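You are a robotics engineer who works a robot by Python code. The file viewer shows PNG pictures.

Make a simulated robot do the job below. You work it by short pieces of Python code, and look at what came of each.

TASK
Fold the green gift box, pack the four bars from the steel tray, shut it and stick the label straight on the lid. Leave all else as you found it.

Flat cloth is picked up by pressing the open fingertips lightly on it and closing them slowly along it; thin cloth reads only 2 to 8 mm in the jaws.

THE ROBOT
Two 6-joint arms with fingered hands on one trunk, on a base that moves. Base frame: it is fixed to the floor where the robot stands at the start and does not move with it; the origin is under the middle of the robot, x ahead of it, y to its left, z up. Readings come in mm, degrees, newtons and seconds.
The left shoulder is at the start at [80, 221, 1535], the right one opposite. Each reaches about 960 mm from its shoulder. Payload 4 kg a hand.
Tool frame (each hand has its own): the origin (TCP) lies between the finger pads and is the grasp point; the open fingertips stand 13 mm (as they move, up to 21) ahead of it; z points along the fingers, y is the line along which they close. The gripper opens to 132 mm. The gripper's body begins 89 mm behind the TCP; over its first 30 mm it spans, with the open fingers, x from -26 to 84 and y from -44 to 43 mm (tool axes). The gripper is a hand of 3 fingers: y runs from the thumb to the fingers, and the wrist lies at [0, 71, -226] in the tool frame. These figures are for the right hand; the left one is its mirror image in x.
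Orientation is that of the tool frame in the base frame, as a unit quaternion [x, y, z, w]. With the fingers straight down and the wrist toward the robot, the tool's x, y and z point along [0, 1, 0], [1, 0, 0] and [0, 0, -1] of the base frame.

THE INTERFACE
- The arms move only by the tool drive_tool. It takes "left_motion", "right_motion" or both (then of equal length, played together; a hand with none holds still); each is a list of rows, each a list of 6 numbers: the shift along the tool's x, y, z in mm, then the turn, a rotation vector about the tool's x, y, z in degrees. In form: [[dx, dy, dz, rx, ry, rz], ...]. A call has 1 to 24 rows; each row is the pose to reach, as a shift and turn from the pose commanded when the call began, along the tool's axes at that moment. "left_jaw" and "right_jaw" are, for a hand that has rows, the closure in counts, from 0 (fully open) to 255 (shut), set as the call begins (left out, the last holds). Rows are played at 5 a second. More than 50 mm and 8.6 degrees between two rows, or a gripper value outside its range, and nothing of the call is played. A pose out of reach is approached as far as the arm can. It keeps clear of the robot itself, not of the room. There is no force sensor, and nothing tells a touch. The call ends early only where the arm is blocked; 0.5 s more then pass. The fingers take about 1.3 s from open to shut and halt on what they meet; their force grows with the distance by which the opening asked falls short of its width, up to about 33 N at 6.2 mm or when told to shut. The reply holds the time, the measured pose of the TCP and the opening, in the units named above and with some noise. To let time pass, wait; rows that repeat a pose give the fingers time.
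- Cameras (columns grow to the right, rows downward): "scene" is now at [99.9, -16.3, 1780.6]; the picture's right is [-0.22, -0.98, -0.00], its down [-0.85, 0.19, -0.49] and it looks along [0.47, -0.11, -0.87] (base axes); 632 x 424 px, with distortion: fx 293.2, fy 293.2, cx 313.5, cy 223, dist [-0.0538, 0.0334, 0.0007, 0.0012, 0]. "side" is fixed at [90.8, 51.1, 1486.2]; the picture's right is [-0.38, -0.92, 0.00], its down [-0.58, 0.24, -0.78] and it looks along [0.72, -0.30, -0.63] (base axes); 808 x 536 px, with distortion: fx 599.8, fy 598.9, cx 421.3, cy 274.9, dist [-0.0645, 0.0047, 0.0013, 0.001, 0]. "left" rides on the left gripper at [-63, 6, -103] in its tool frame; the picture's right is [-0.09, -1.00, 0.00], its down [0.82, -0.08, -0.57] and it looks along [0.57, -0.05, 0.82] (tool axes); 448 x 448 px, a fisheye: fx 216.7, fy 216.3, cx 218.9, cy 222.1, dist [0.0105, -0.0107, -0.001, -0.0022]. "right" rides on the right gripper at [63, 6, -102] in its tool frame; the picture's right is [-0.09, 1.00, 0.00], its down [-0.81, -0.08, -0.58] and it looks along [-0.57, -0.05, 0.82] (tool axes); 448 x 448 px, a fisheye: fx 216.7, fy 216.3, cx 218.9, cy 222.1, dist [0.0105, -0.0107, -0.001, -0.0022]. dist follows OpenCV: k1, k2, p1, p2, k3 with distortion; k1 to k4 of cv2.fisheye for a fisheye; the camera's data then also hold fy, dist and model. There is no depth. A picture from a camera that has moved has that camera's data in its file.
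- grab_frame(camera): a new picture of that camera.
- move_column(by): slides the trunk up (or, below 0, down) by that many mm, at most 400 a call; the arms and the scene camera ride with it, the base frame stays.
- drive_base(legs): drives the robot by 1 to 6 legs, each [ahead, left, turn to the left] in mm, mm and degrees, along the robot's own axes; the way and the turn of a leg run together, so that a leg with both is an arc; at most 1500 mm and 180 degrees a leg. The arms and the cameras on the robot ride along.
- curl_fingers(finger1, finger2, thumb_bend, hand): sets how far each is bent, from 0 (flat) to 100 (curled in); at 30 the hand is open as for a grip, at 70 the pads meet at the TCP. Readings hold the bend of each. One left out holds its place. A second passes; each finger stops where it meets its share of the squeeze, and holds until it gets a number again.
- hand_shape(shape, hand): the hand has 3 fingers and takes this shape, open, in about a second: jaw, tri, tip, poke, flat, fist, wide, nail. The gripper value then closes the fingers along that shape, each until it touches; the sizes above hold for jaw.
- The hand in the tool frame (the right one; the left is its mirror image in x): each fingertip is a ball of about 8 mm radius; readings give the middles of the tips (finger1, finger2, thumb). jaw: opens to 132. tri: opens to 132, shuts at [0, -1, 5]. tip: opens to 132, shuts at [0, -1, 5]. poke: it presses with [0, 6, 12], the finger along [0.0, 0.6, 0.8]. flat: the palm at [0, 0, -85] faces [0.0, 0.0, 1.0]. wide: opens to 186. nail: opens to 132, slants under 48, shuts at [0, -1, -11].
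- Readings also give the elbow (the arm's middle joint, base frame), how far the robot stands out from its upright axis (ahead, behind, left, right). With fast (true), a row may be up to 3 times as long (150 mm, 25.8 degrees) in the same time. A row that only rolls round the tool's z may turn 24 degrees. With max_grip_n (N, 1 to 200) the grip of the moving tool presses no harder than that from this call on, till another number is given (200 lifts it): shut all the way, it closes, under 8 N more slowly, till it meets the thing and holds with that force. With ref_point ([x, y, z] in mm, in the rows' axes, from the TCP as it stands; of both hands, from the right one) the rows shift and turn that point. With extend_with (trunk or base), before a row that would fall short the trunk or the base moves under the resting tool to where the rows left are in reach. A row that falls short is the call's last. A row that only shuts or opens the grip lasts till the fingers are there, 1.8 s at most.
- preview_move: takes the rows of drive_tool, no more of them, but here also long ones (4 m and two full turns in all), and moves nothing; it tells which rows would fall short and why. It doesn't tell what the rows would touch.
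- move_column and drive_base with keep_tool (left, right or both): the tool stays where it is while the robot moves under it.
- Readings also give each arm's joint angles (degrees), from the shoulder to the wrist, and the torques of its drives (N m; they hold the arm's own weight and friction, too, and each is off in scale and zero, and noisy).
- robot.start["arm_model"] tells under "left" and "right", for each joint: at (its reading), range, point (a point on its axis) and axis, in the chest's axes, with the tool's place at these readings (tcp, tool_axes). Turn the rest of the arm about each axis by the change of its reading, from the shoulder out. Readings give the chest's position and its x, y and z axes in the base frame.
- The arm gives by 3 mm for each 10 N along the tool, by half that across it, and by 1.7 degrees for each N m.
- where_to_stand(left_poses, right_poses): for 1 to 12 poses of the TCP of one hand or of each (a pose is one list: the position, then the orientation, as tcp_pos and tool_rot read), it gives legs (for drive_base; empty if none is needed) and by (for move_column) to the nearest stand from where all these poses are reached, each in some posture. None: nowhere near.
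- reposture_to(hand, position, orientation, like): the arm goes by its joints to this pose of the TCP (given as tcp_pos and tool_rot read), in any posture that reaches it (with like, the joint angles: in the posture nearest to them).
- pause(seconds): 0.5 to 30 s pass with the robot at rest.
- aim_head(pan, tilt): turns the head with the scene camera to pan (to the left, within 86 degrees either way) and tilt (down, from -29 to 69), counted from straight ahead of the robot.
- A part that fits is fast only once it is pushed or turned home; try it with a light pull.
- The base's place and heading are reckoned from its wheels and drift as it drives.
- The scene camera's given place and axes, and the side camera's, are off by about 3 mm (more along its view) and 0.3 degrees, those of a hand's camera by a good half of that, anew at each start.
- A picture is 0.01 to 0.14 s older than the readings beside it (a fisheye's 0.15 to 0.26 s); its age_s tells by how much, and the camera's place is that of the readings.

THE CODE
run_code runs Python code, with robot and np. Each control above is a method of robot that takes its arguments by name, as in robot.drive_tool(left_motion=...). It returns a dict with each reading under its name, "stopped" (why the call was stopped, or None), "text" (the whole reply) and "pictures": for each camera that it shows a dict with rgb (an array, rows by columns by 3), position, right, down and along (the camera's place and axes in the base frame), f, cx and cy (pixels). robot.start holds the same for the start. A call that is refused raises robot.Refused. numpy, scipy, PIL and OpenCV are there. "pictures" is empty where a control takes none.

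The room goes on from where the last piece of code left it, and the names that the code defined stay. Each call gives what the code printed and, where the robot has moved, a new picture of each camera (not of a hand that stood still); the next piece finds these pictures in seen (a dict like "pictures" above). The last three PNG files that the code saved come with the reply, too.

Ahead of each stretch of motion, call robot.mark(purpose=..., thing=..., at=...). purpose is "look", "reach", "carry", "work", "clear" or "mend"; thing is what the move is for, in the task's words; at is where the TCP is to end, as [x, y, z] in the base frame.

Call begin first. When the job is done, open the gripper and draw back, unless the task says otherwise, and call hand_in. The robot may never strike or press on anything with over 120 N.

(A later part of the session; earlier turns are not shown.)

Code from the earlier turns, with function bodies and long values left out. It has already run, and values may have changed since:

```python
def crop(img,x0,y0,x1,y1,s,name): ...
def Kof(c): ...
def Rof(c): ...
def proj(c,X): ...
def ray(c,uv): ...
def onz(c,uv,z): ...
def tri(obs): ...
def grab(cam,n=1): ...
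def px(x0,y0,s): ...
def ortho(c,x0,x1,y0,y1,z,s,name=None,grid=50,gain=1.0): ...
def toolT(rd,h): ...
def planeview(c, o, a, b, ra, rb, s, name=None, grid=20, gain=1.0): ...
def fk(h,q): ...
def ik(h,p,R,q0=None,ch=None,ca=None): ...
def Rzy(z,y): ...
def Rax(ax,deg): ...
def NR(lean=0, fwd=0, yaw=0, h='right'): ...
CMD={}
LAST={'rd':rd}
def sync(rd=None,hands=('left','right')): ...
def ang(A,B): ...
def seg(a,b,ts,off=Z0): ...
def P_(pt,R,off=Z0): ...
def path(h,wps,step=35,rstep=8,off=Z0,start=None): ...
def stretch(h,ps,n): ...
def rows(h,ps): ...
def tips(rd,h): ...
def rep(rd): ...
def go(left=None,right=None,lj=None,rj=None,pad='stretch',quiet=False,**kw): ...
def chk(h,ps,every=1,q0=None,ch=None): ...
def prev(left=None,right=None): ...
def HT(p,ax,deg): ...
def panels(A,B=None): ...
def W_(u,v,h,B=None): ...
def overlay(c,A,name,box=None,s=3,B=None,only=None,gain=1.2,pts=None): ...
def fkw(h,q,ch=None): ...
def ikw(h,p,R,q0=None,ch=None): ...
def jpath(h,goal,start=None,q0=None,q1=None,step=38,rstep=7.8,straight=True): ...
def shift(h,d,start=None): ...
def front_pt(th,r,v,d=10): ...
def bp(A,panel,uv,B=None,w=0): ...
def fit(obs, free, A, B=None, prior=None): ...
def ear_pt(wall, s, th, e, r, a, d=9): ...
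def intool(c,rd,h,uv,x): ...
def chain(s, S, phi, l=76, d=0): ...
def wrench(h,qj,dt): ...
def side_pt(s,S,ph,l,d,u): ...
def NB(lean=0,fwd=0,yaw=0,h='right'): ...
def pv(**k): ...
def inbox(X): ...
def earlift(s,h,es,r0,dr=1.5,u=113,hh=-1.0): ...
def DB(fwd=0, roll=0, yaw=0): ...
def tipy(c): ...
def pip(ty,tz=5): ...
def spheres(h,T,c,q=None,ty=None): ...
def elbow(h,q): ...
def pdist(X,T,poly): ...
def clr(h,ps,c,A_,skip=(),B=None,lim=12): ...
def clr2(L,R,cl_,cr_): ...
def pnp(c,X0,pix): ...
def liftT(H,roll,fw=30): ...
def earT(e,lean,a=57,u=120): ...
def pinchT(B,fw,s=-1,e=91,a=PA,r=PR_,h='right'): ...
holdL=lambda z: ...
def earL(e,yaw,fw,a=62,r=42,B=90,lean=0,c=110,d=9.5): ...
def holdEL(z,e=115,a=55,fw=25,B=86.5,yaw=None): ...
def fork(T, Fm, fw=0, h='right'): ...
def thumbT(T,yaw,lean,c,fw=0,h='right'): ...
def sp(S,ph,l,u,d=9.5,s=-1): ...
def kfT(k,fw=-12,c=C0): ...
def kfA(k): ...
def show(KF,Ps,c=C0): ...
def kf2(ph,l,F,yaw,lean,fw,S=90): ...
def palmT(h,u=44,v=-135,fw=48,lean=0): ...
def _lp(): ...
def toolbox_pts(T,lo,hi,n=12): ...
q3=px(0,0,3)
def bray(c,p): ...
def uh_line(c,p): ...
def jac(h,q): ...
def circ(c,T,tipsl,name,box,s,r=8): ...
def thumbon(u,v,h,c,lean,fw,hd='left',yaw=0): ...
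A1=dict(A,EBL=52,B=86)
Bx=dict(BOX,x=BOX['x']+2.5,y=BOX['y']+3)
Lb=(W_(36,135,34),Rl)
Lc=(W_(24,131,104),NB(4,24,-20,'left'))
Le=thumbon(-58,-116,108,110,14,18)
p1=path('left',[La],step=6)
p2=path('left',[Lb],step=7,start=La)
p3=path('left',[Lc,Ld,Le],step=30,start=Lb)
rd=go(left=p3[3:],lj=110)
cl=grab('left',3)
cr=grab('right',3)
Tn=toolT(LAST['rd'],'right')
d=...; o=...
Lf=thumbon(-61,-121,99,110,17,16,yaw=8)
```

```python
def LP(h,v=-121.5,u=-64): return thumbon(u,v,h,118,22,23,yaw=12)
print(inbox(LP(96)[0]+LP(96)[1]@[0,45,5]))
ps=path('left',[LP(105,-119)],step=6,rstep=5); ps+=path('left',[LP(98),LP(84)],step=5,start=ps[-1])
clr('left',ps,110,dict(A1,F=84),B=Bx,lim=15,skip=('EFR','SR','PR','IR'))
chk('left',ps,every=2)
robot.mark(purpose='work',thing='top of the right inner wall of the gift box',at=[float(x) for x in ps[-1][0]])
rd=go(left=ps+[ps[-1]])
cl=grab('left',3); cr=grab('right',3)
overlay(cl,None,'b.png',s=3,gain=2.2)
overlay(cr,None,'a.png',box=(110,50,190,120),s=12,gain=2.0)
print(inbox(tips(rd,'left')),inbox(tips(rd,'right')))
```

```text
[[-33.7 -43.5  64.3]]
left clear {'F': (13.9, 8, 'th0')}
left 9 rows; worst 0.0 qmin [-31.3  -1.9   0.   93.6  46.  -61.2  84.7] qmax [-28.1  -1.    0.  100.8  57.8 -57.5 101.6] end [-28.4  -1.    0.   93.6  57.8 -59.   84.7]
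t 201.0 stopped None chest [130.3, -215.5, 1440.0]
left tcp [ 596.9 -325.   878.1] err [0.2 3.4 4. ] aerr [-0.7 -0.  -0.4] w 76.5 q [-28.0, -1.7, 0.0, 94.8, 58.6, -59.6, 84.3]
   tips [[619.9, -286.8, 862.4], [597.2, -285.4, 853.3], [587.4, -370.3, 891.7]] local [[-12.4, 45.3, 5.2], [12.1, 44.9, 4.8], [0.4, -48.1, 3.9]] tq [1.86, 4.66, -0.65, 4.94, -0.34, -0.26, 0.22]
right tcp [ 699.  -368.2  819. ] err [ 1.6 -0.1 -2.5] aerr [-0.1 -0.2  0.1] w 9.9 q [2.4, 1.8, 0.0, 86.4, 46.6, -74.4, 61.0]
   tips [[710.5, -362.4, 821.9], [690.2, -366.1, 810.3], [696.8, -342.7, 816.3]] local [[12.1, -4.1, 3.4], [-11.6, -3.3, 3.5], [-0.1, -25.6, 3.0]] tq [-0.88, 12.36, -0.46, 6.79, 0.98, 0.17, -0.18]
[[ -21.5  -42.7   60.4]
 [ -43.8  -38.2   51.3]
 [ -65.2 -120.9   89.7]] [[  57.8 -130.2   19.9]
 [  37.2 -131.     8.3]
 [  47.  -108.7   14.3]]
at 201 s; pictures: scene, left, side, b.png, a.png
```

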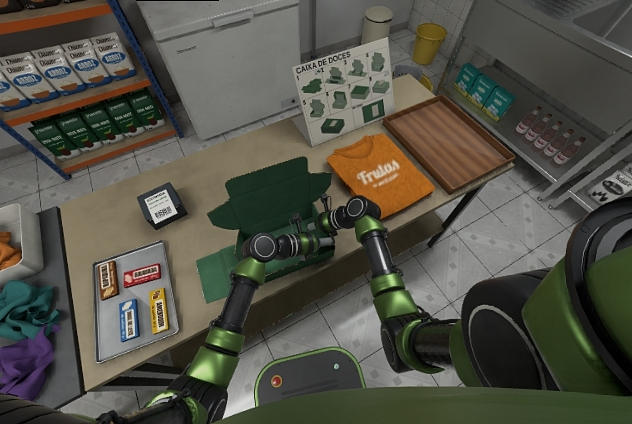

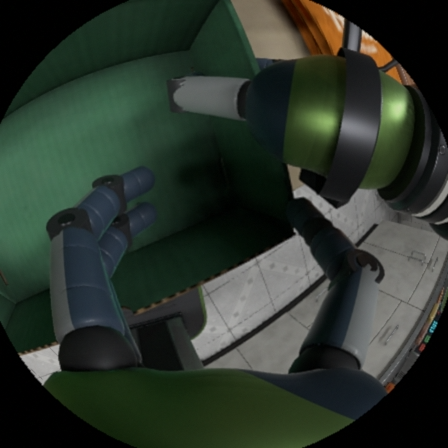

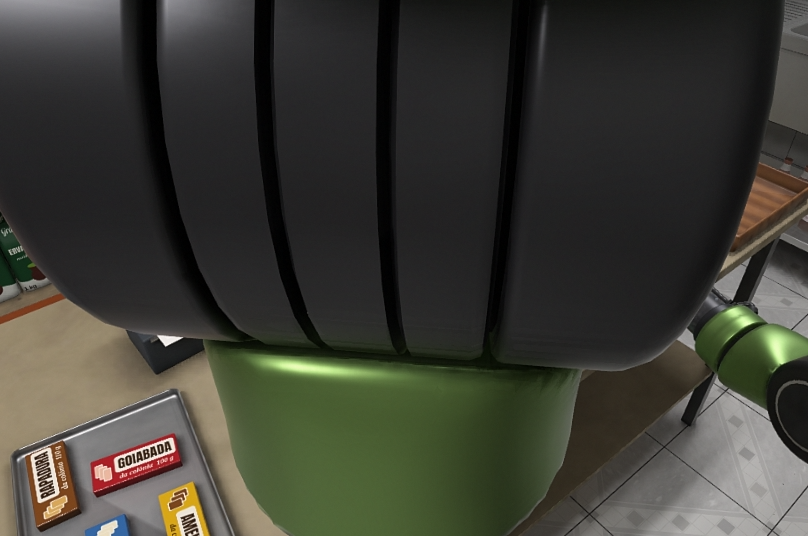

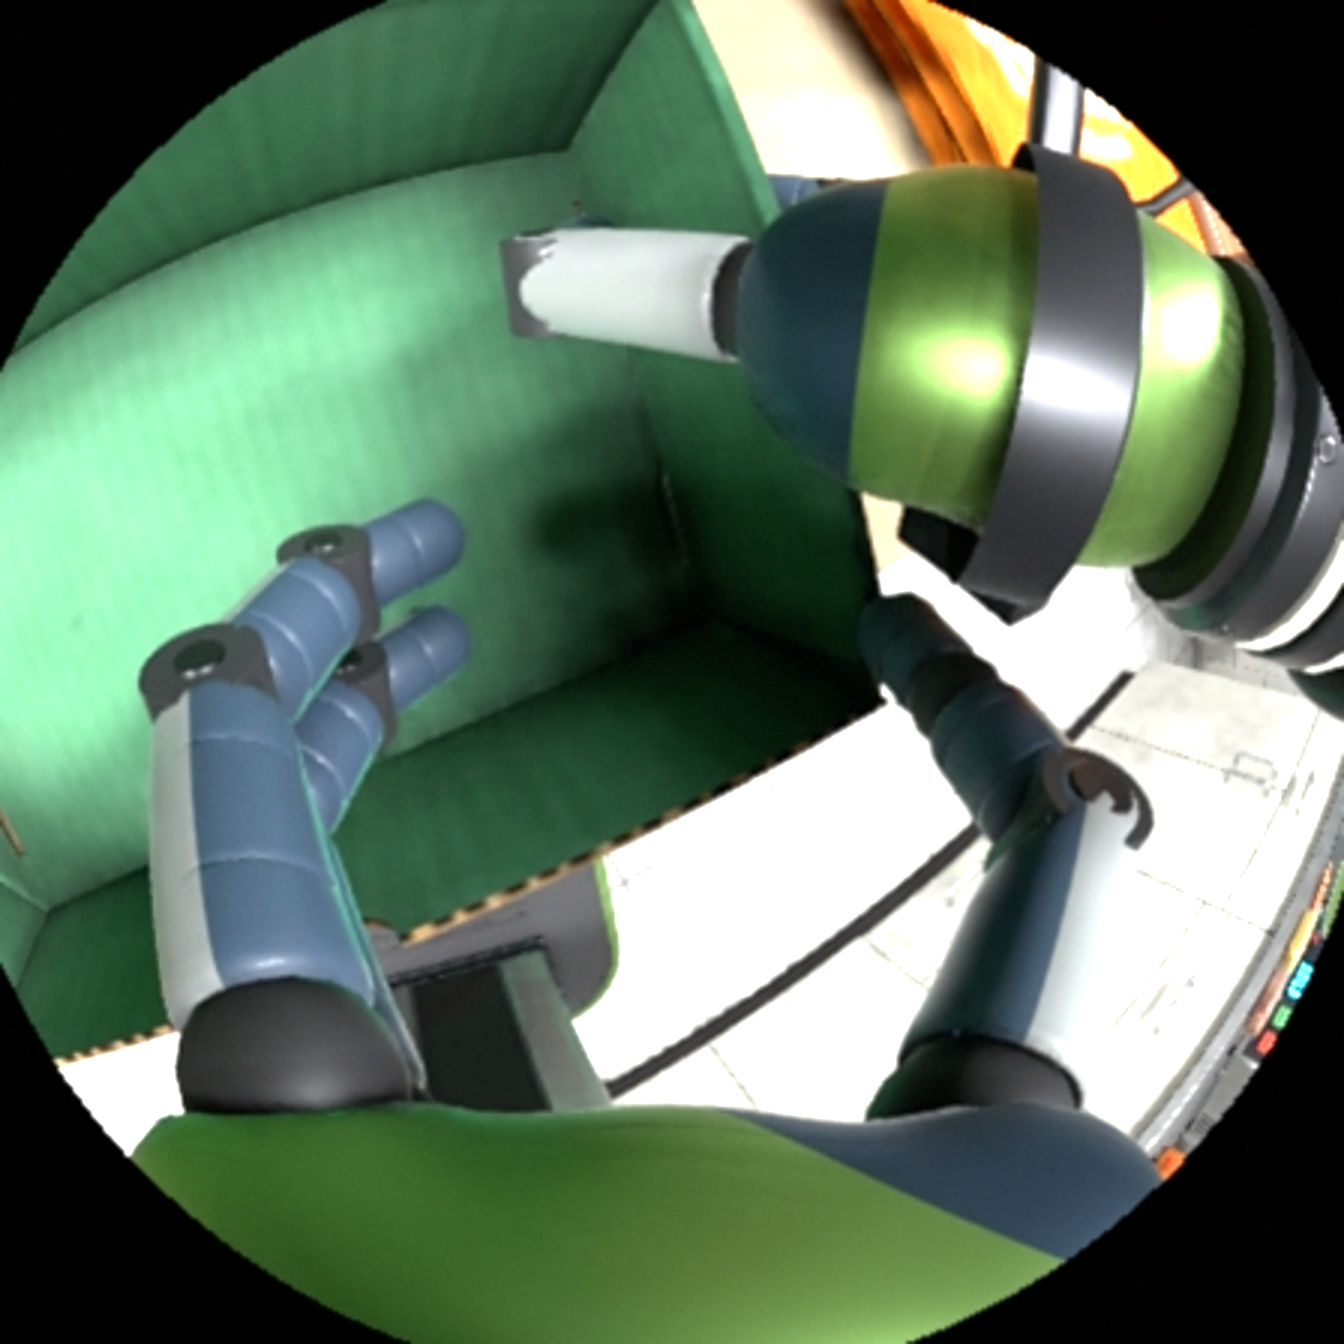

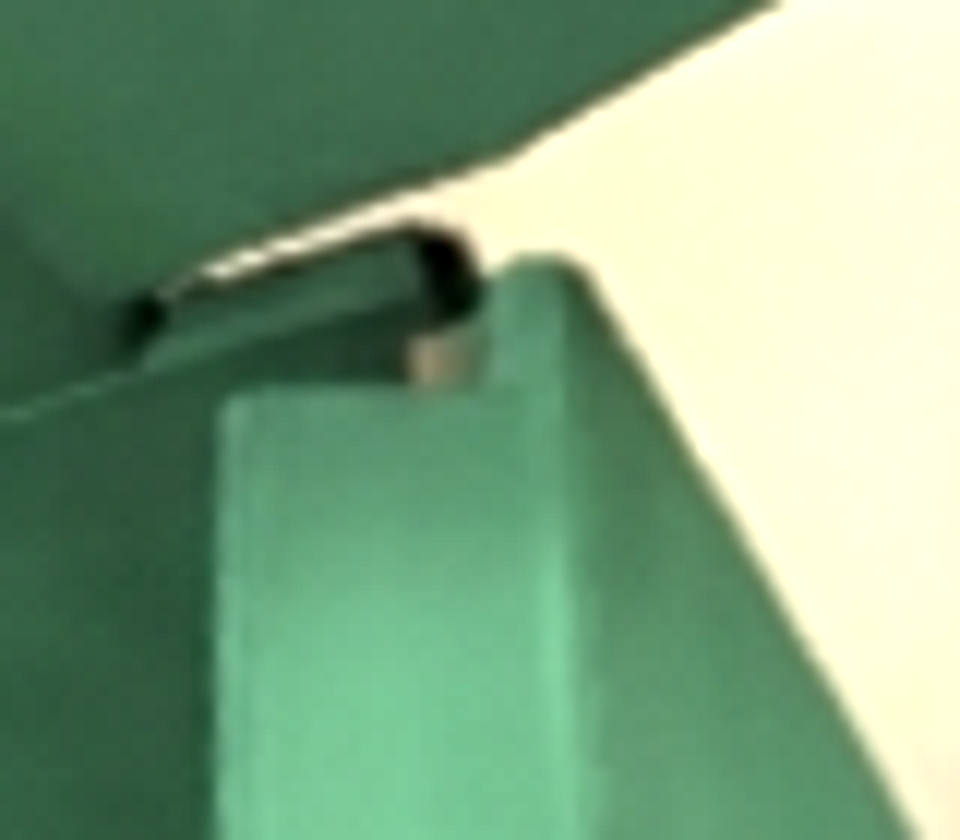

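```python
ps=path('left',[LP(74,-122)],step=3.4)
pr=[shift('right',[0,0,-2.5])]*len(ps)
robot.mark(purpose='work',thing='top of the right inner wall of the gift box',at=[float(x) for x in ps[-1][0]])
rd=go(left=ps+[ps[-1]],right=pr+[pr[-1]])
cl=grab('left',4); cr=grab('right',3)
overlay(cl,None,'b.png',box=(170,40,320,240),s=6,gain=3.5)
overlay(cr,None,'a.png',box=(110,50,190,120),s=12,gain=2.0)
print(inbox(tips(rd,'left')),inbox(tips(rd,'right')))
```

```text
t 202.4 stopped None chest [129.1, -213.4, 1440.8]
left tcp [ 598.4 -328.6  874.4] err [ 1.6  0.3 10.3] aerr [-2.  -0.2 -0.5] w 77.8 q [-27.6, -1.5, 0.0, 93.4, 60.8, -59.0, 82.1]
   tips [[621.5, -290.8, 857.9], [598.8, -289.5, 848.7], [587.9, -374.9, 890.1]] local [[-12.4, 45.3, 5.2], [12.1, 44.9, 4.8], [0.7, -49.9, 3.3]] tq [1.7, -0.34, -0.67, -3.19, -2.35, -1.02, 0.52]
right tcp [ 698.1 -369.   819.6] err [ 0.7 -0.9  0.6] aerr [-0.1 -0.3 -0.1] w 9.8 q [2.5, 1.9, 0.0, 85.9, 46.7, -74.2, 60.7]
   tips [[709.6, -363.3, 822.5], [689.3, -366.9, 810.9], [695.9, -343.5, 816.9]] local [[12.1, -4.1, 3.4], [-11.6, -3.3, 3.5], [-0.1, -25.6, 3.0]] tq [-1.86, 9.61, -0.55, 5.34, 0.98, -0.45, -0.02]
[[ -20.4  -46.9   55.9]
 [ -42.7  -42.5   46.7]
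 [ -65.4 -125.6   88.1]] [[  56.8 -130.9   20.5]
 [  36.2 -131.7    8.9]
 [  46.  -109.4   14.9]]
at 203 s; pictures: scene, side, b.png, a.png
```

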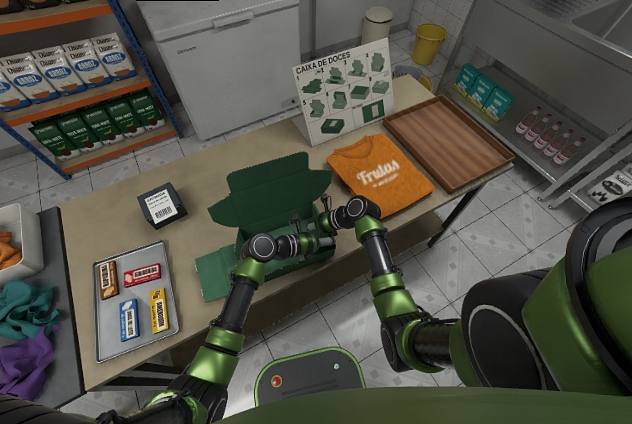

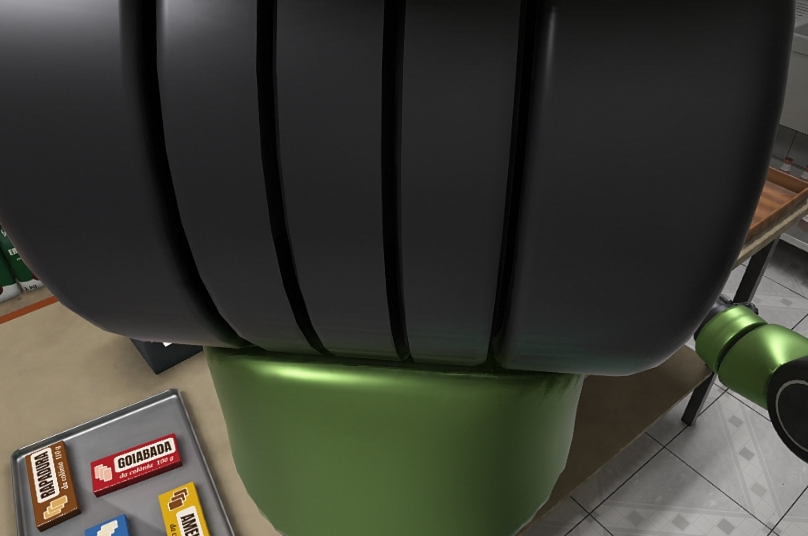

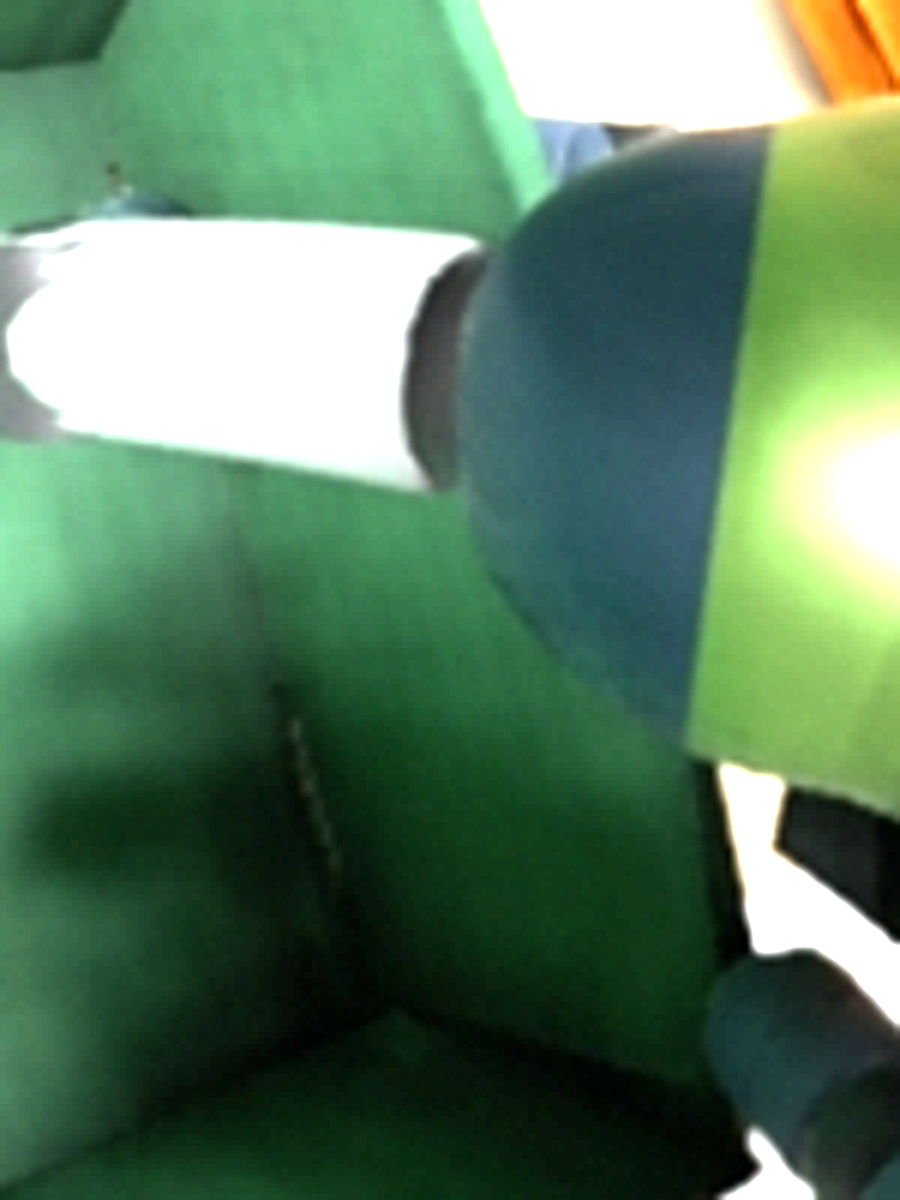

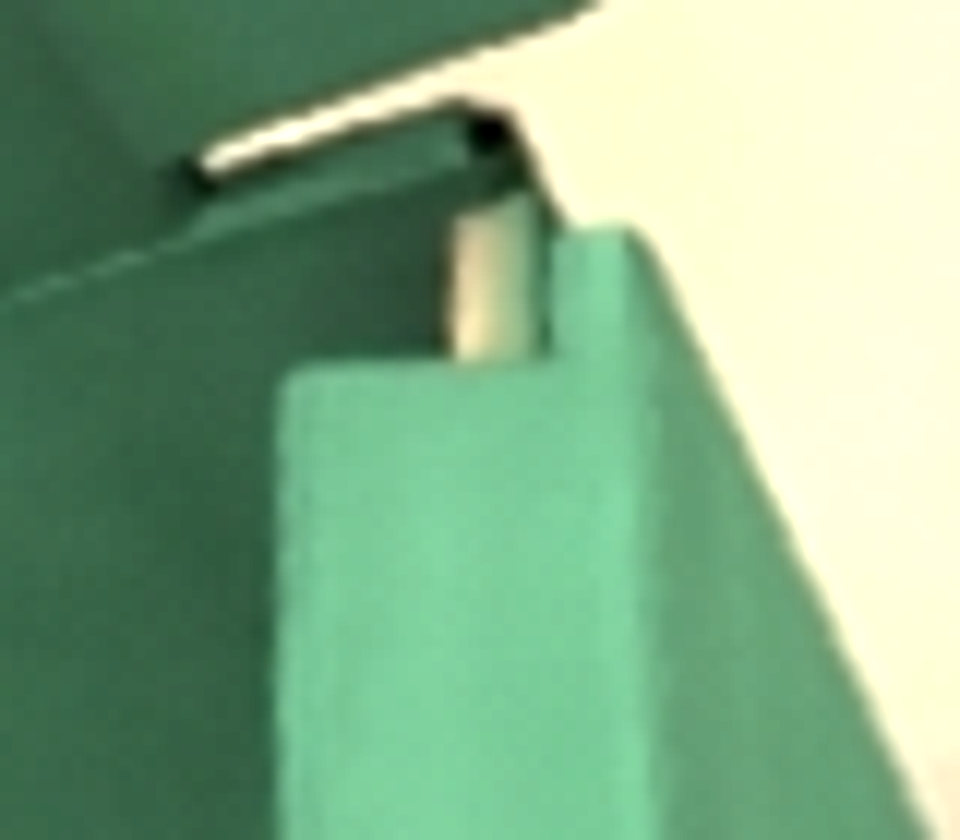

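```python
robot.mark(purpose='work',thing='top of the right inner wall of the gift box',at=[float(x) for x in LP(71,-117)[0]])
rd=go(right=[CMD['right']],rj=255,max_grip_n=6,quiet=True)
ps=path('left',[LP(77,-117.5),LP(71,-116.5)],step=3.4)
rd=go(left=ps+[ps[-1]])
cl=grab('left',4); cr=grab('right',3)
overlay(cl,None,'b.png',box=(170,40,320,240),s=6,gain=3.5)
overlay(cr,None,'a.png',box=(110,50,190,120),s=12,gain=2.0)
print(inbox(tips(rd,'left')),inbox(tips(rd,'right')))
```

```text
t 205.2 stopped None chest [128.8, -213.6, 1440.8]
left tcp [ 597.7 -325.1  875.3] err [ 1.7 -1.6 14.2] aerr [-2.4 -0.2 -0.2] w 77.1 q [-27.0, -2.0, 0.0, 93.5, 61.6, -59.1, 81.3]
   tips [[620.6, -287.3, 858.6], [597.9, -286.2, 849.3], [588.0, -371.7, 891.4]] local [[-12.4, 45.3, 5.2], [12.1, 44.9, 4.8], [0.1, -50.1, 3.6]] tq [3.13, -2.17, -0.67, -6.53, -3.46, -1.23, 0.65]
right tcp [ 697.8 -369.   819.2] err [ 0.4 -0.9  0.2] aerr [-0.1 -0.2  0.2] w 10.9 q [2.4, 2.1, 0.0, 85.8, 46.6, -74.3, 60.8]
   tips [[709.1, -364.0, 821.3], [689.5, -366.7, 810.5], [695.5, -342.5, 815.7]] local [[11.4, -3.3, 4.0], [-11.1, -3.5, 3.8], [-0.4, -26.6, 3.7]] tq [-1.17, 10.6, -0.46, 5.57, 0.7, -0.06, -0.06]
[[ -20.8  -43.3   56.6]
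 [ -43.1  -39.1   47.3]
 [ -64.8 -122.4   89.4]] [[  56.2 -131.6   19.3]
 [  36.5 -131.5    8.5]
 [  45.7 -108.3   13.7]]
at 205 s; pictures: scene, left, side, b.png, a.png
```

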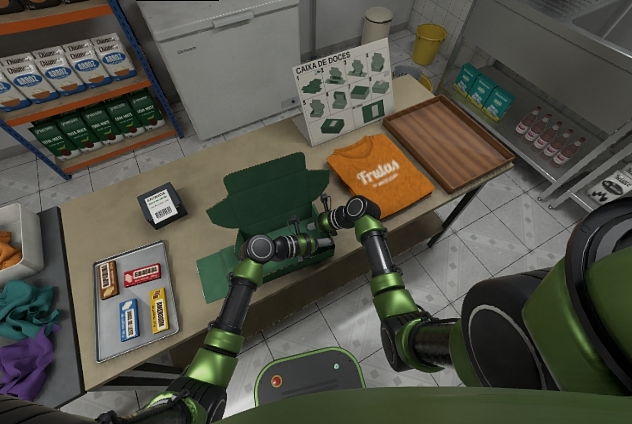

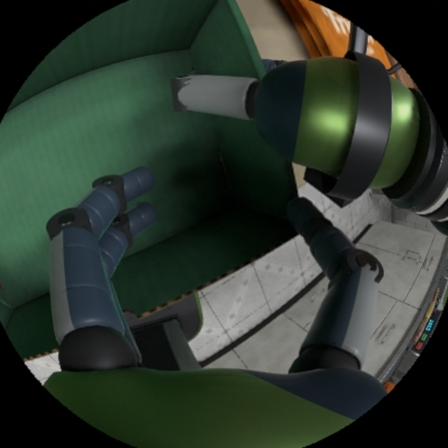

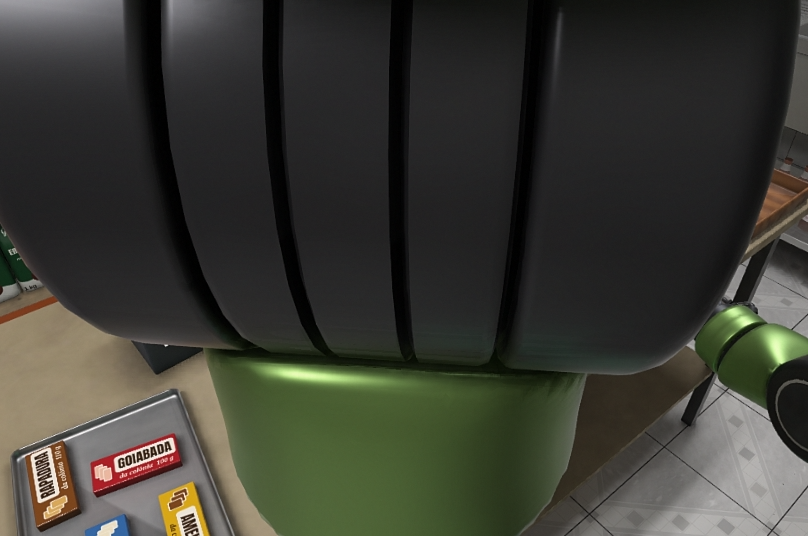

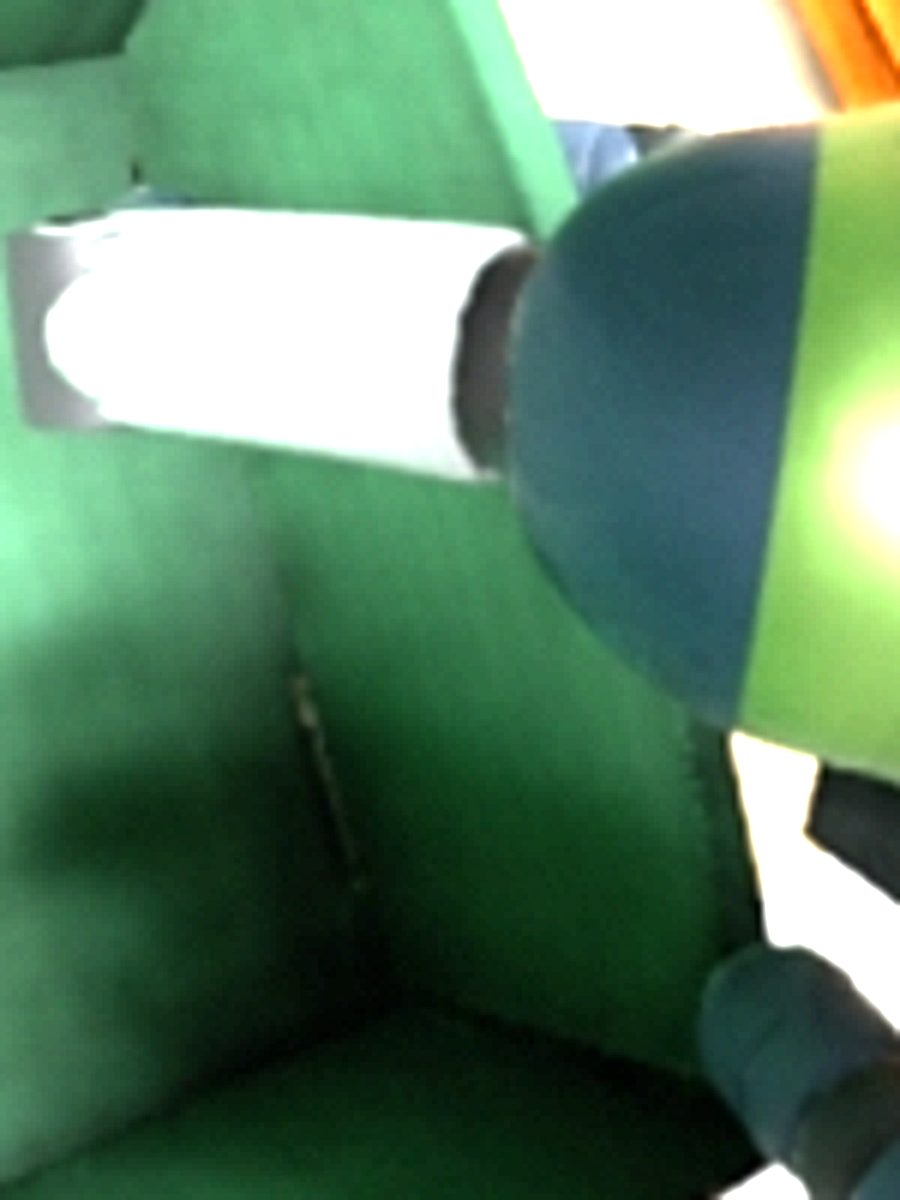

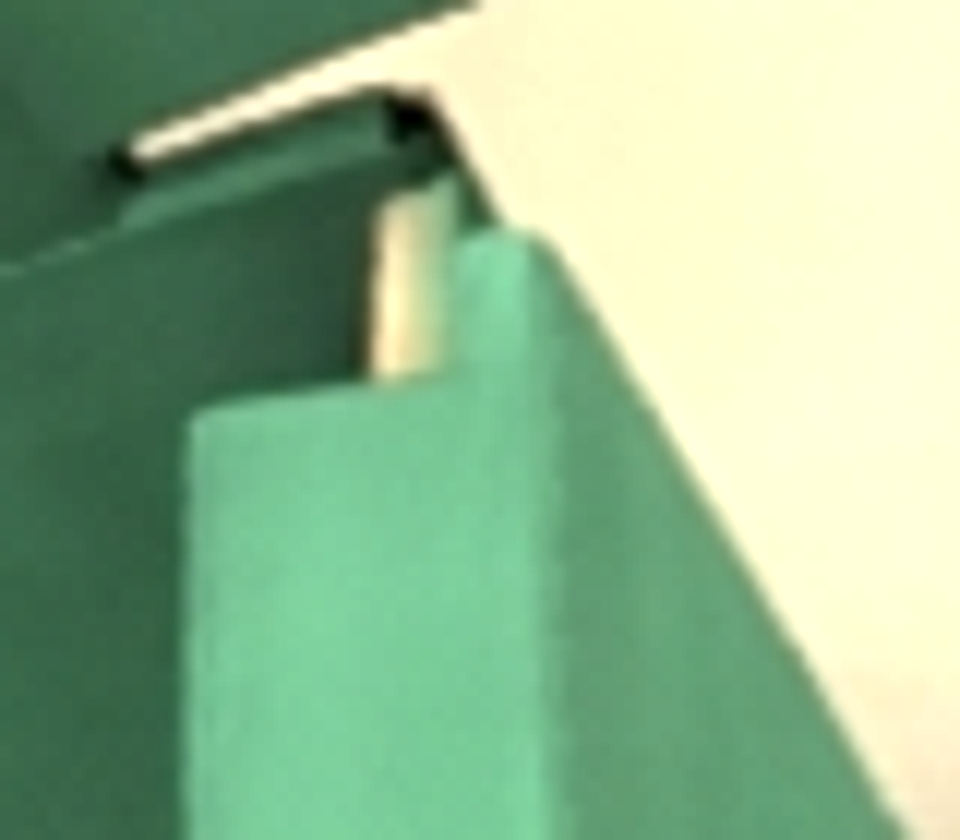

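```python
cr_p2=cr; cl_p2=cl
ps=path('left',[LP(99,-118)],step=7)
robot.mark(purpose='clear',thing='top of the right inner wall of the gift box',at=[float(x) for x in ps[-1][0]])
rd=go(left=ps)
cl=grab('left',4); cr=grab('right',3)
overlay(cl,None,'b.png',box=(170,40,320,240),s=6,gain=3.5)
overlay(cr,None,'a.png',box=(110,50,190,120),s=12,gain=2.0)
print(inbox(tips(rd,'left')),inbox(tips(rd,'right')))
```

```text
t 206.9 stopped None chest [132.3, -215.1, 1440.1]
left tcp [ 598.6 -323.5  888.4] err [ 2.4  1.5 -0.7] aerr [-0.1 -0.  -0.3] w 71.6 q [-27.9, -2.0, 0.0, 97.1, 56.9, -60.9, 86.5]
   tips [[621.5, -285.1, 873.1], [598.8, -283.6, 864.0], [590.9, -364.6, 900.3]] local [[-12.4, 45.3, 5.2], [12.1, 44.9, 4.8], [-0.4, -43.3, 3.8]] tq [1.46, 7.11, -0.6, 10.22, 0.79, 0.05, 0.2]
right tcp [ 698.3 -369.   819.1] err [ 0.9 -0.9  0.1] aerr [-0.2  0.1 -0.1] w 10.5 q [2.5, 1.9, 0.0, 86.2, 46.7, -74.4, 61.0]
   tips [[709.6, -364.1, 821.1], [689.8, -366.3, 810.2], [696.1, -342.5, 815.6]] local [[11.4, -3.3, 4.0], [-11.3, -3.9, 3.9], [-0.4, -26.6, 3.7]] tq [-0.49, 9.26, -0.5, 5.28, 0.32, 0.01, -0.07]
[[ -19.6  -41.3   71.1]
 [ -41.9  -36.7   62. ]
 [ -60.9 -115.8   98.3]] [[  56.7 -131.7   19.1]
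 [  36.8 -131.1    8.2]
 [  46.3 -108.4   13.6]]
at 207 s; pictures: scene, left, side, b.png, a.png
```

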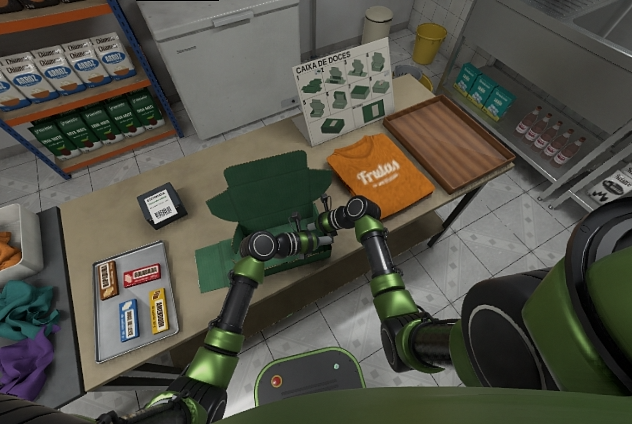

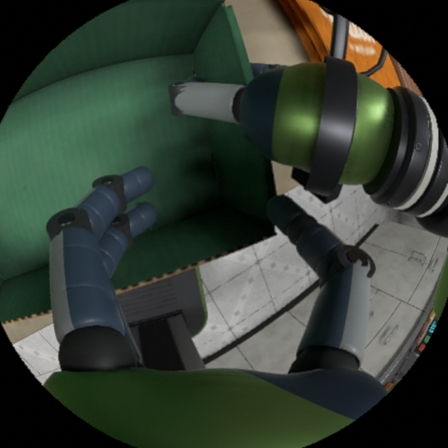

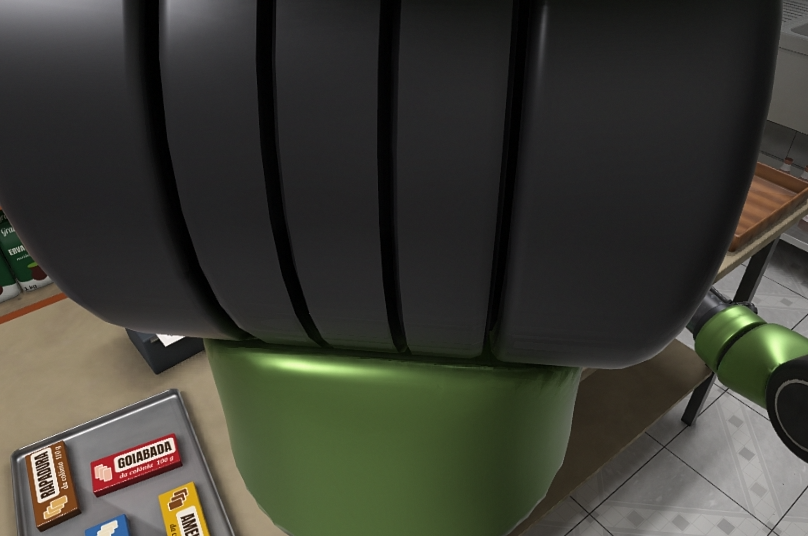

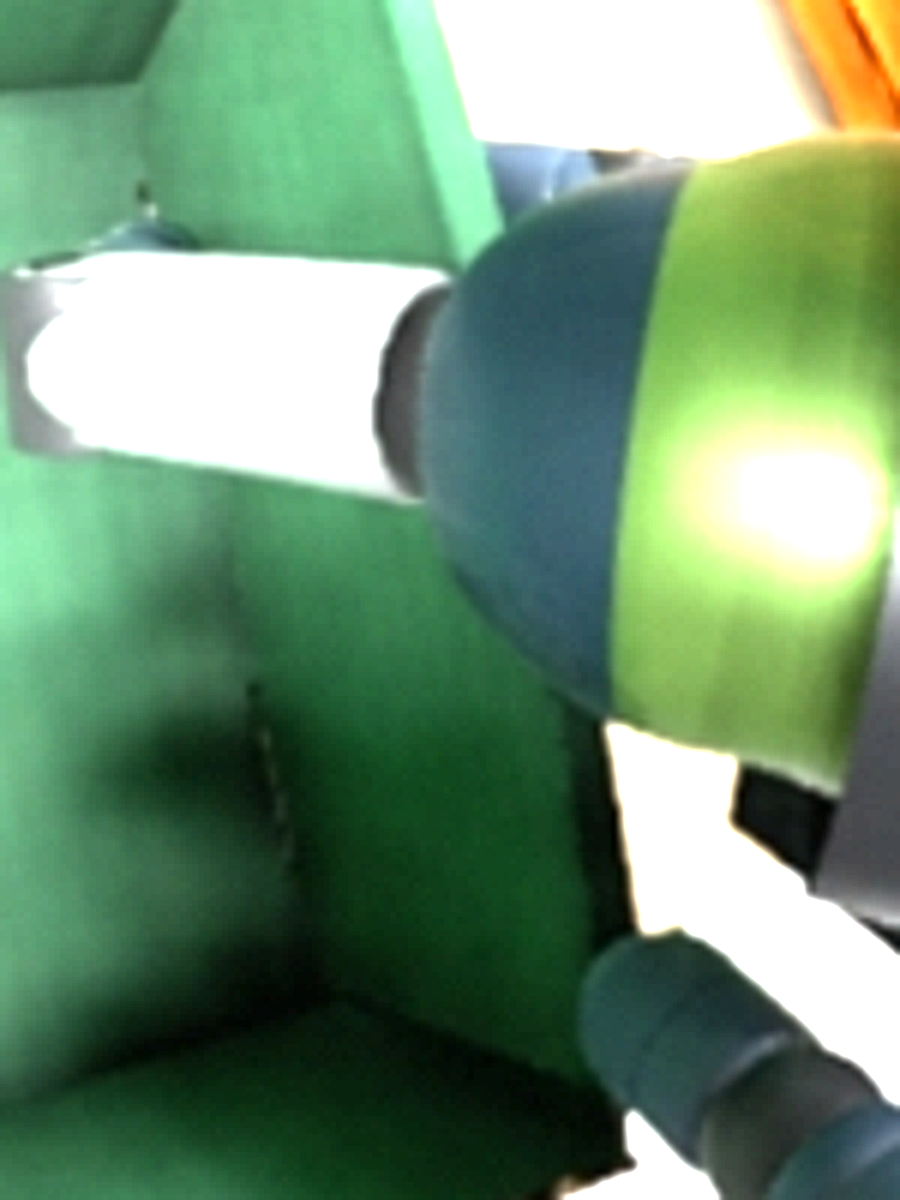

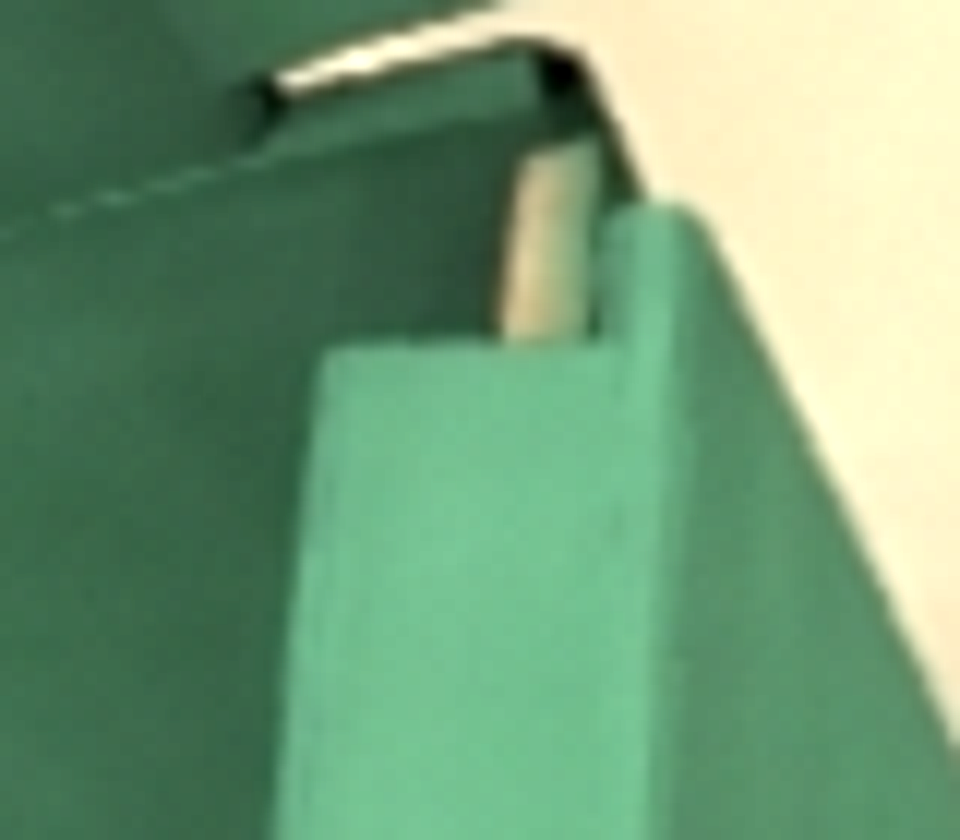

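```python
overlay(cl,None,'b.png',s=3,gain=2.2)
overlay(cr,None,'c.png',s=3,gain=1.5)
q6=px(170,40,6)
for p in[(395,20),(432,10),(455,250),(500,225),(562,760),(608,750),(580,930),(636,925),(624,1130),(632,1168)]:
    o,d=bray(cl,q6(*p)); print(p,[ (h,(o+d*(h-o[2])/d[2]).round(1)[:2].tolist()) for h in(80,83,86)])
print(o)
for p in[(140,82),(143,190),(253,690),(292,870),(330,992)]: print(p,inbox(onz(cl,q6(*p),802)))
o,d=bray(cr,px(110,50,12)(695,207)); print('cam',o,[ (h,(o+d*(h-o[2])/d[2]).round(1)[:2].tolist()) for h in(80,83,86,89)])
```

```text
(395, 20) [(80, [53.4, -118.5]), (83, [51.6, -116.4]), (86, [49.7, -114.2])]
(432, 10) [(80, [55.1, -123.8]), (83, [53.2, -121.5]), (86, [51.3, -119.2])]
(455, 250) [(80, [23.4, -116.5]), (83, [22.3, -114.4]), (86, [21.2, -112.4])]
(500, 225) [(80, [26.1, -123.2]), (83, [25.0, -120.9]), (86, [23.9, -118.7])]
(562, 760) [(80, [-33.2, -113.2]), (83, [-32.8, -111.2]), (86, [-32.4, -109.2])]
(608, 750) [(80, [-33.5, -119.3]), (83, [-33.1, -117.2]), (86, [-32.7, -115.1])]
(580, 930) [(80, [-51.5, -110.9]), (83, [-50.6, -108.9]), (86, [-49.7, -107.0])]
(636, 925) [(80, [-53.1, -118.3]), (83, [-52.2, -116.2]), (86, [-51.3, -114.0])]
(624, 1130) [(80, [-75.4, -111.5]), (83, [-73.9, -109.6]), (86, [-72.5, -107.7])]
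(632, 1168) [(80, [-80.3, -111.7]), (83, [-78.7, -109.8]), (86, [-77.1, -107.8])]
[-17.9 -36.8 195.7]
(140, 82) [[  90.7 -122.1    0. ]]
(143, 190) [[  68.9 -117.2    0. ]]
(253, 690) [[ -18.5 -112.3    0. ]]
(292, 870) [[ -48.4 -110.8    0. ]]
(330, 992) [[ -69.8 -111.7    0. ]]
cam [  50.2 -140.1  137.1] [(80, [92.7, -125.4]), (83, [90.5, -126.2]), (86, [88.3, -126.9]), (89, [86.0, -127.7])]
at 207 s; pictures: b.png, c.png
```

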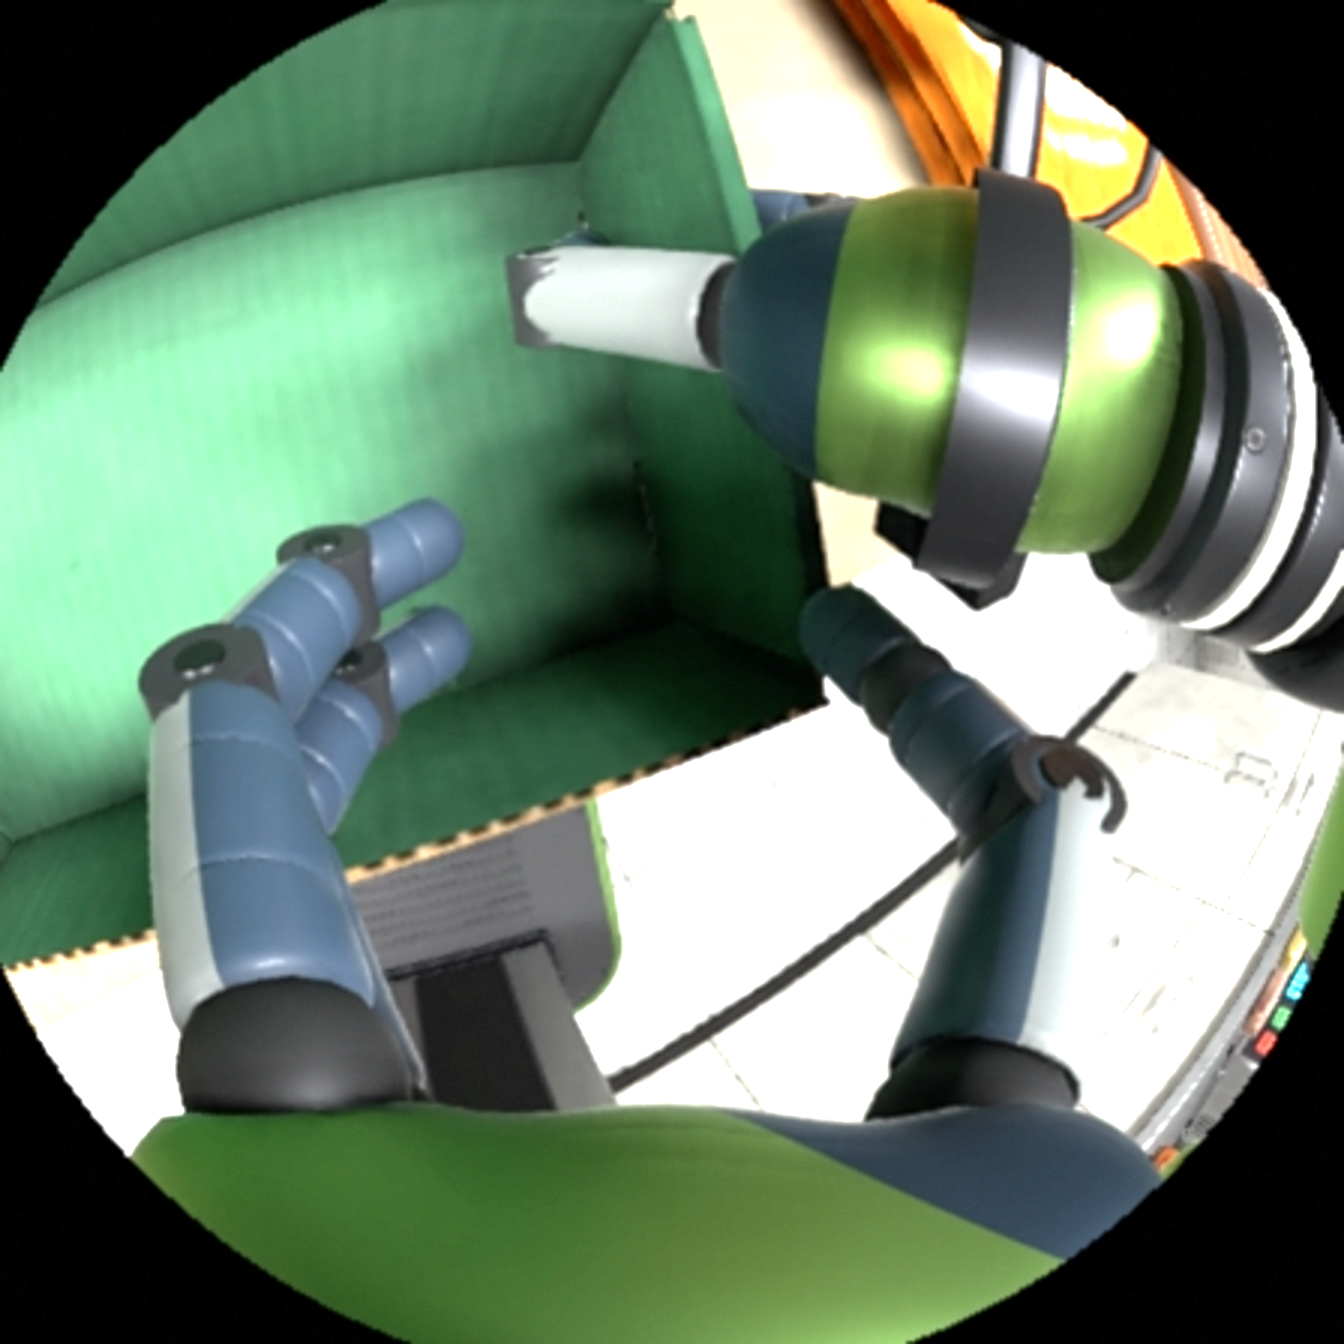

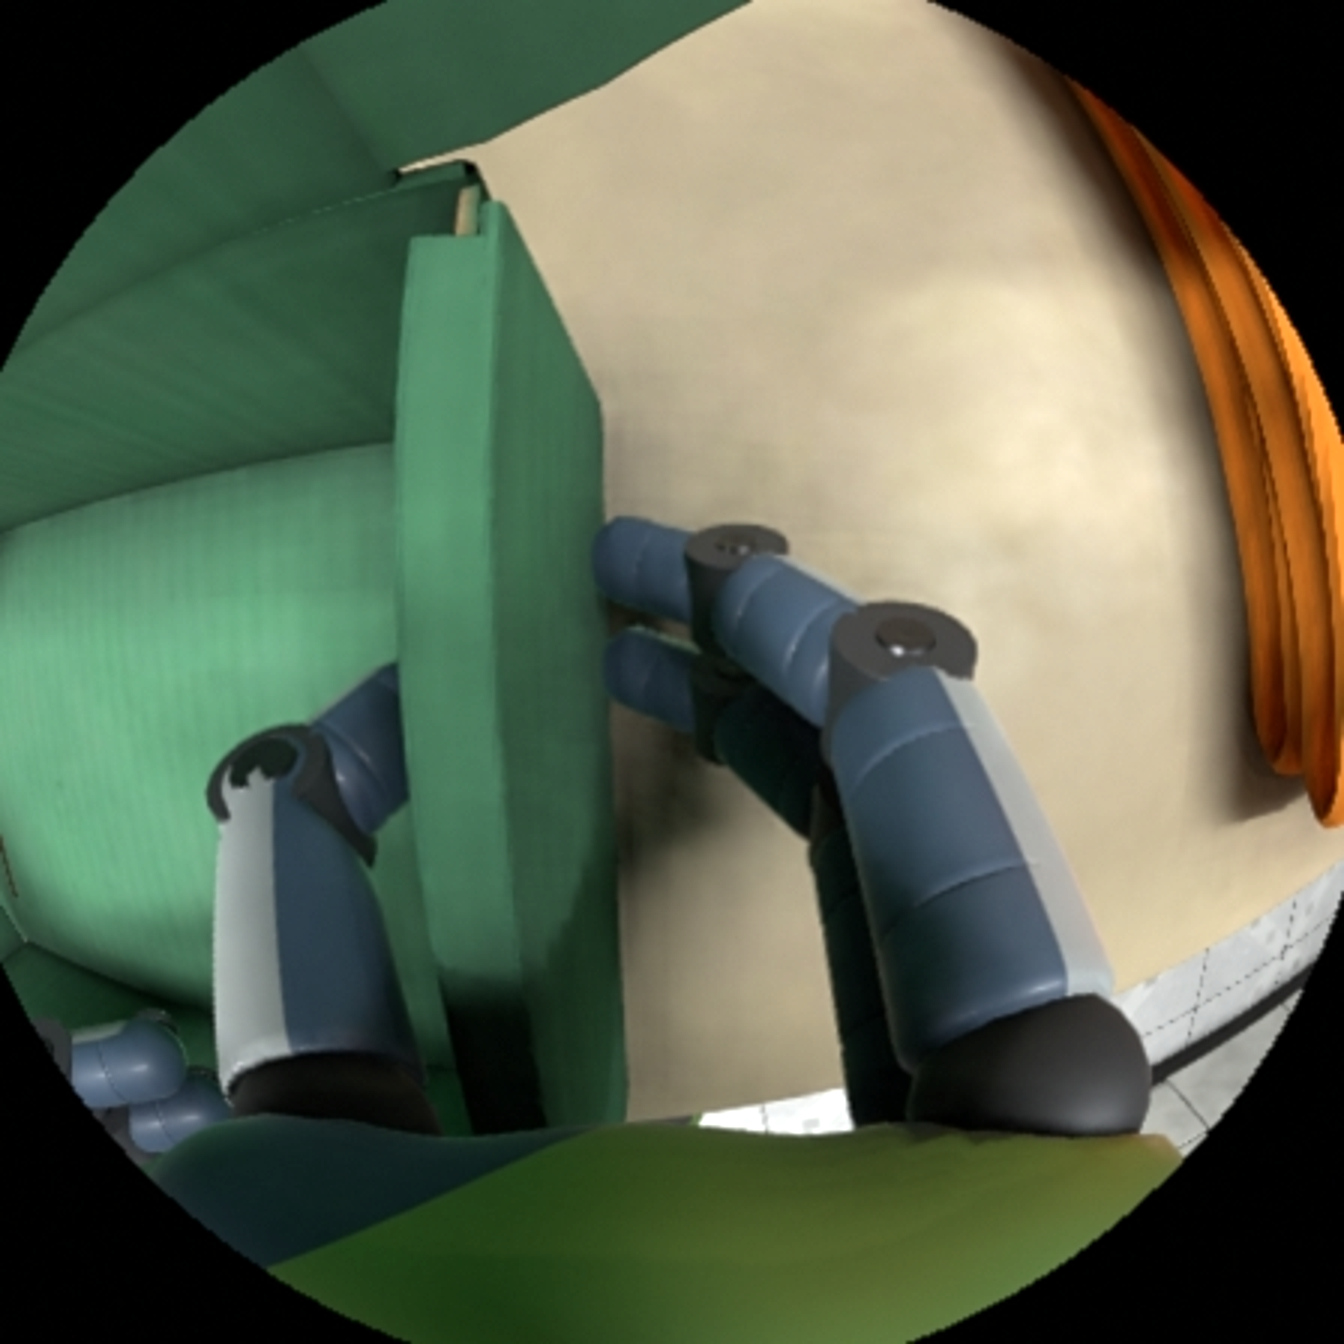

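```python
c=cl_p2
for p in[(452,20),(502,10),(535,230),(578,195),(690,760),(737,760),(712,930),(765,930)]:
    o,d=bray(c,q6(*p)); print(p,[ (h,(o+d*(h-o[2])/d[2]).round(1)[:2].tolist()) for h in(79,81,83)])
print(o)
# thumb ball centre from the picture, at the reading's height
for c,p,h in((cl_p2,(785,1022),89.4),(cl,(664,1010),98.3)):
    o,d=bray(c,q6(*p)); print('ball',(o+d*(h-o[2])/d[2]).round(1))
circ(cl,toolT(LAST['rd'],'left'),LAST['rd']['left_fingertips'],'a.png',(240,160,340,260),9)
overlay(cl_p2,None,'b.png',box=(240,160,340,260),s=9,gain=4)
```

```text
(452, 20) [(79, [46.8, -119.3]), (81, [45.5, -117.6]), (83, [44.3, -115.9])]
(502, 10) [(79, [48.8, -126.3]), (81, [47.4, -124.5]), (83, [46.1, -122.7])]
(535, 230) [(79, [21.3, -120.9]), (81, [20.5, -119.1]), (83, [19.7, -117.4])]
(578, 195) [(79, [25.4, -127.9]), (81, [24.6, -126.1]), (83, [23.7, -124.2])]
(690, 760) [(79, [-35.4, -123.5]), (81, [-35.0, -121.7]), (83, [-34.7, -120.0])]
(737, 760) [(79, [-36.8, -130.1]), (81, [-36.4, -128.2]), (83, [-36.1, -126.3])]
(712, 930) [(79, [-53.3, -122.2]), (81, [-52.6, -120.4]), (83, [-51.9, -118.7])]
(765, 930) [(79, [-55.6, -129.8]), (81, [-54.8, -127.9]), (83, [-54.1, -126.0])]
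[-17.6 -34.3 180.3]
ball [ -61.6 -120.8   89.4]
ball [ -56.5 -106.8   98.3]
at 207 s; pictures: a.png, b.png
```

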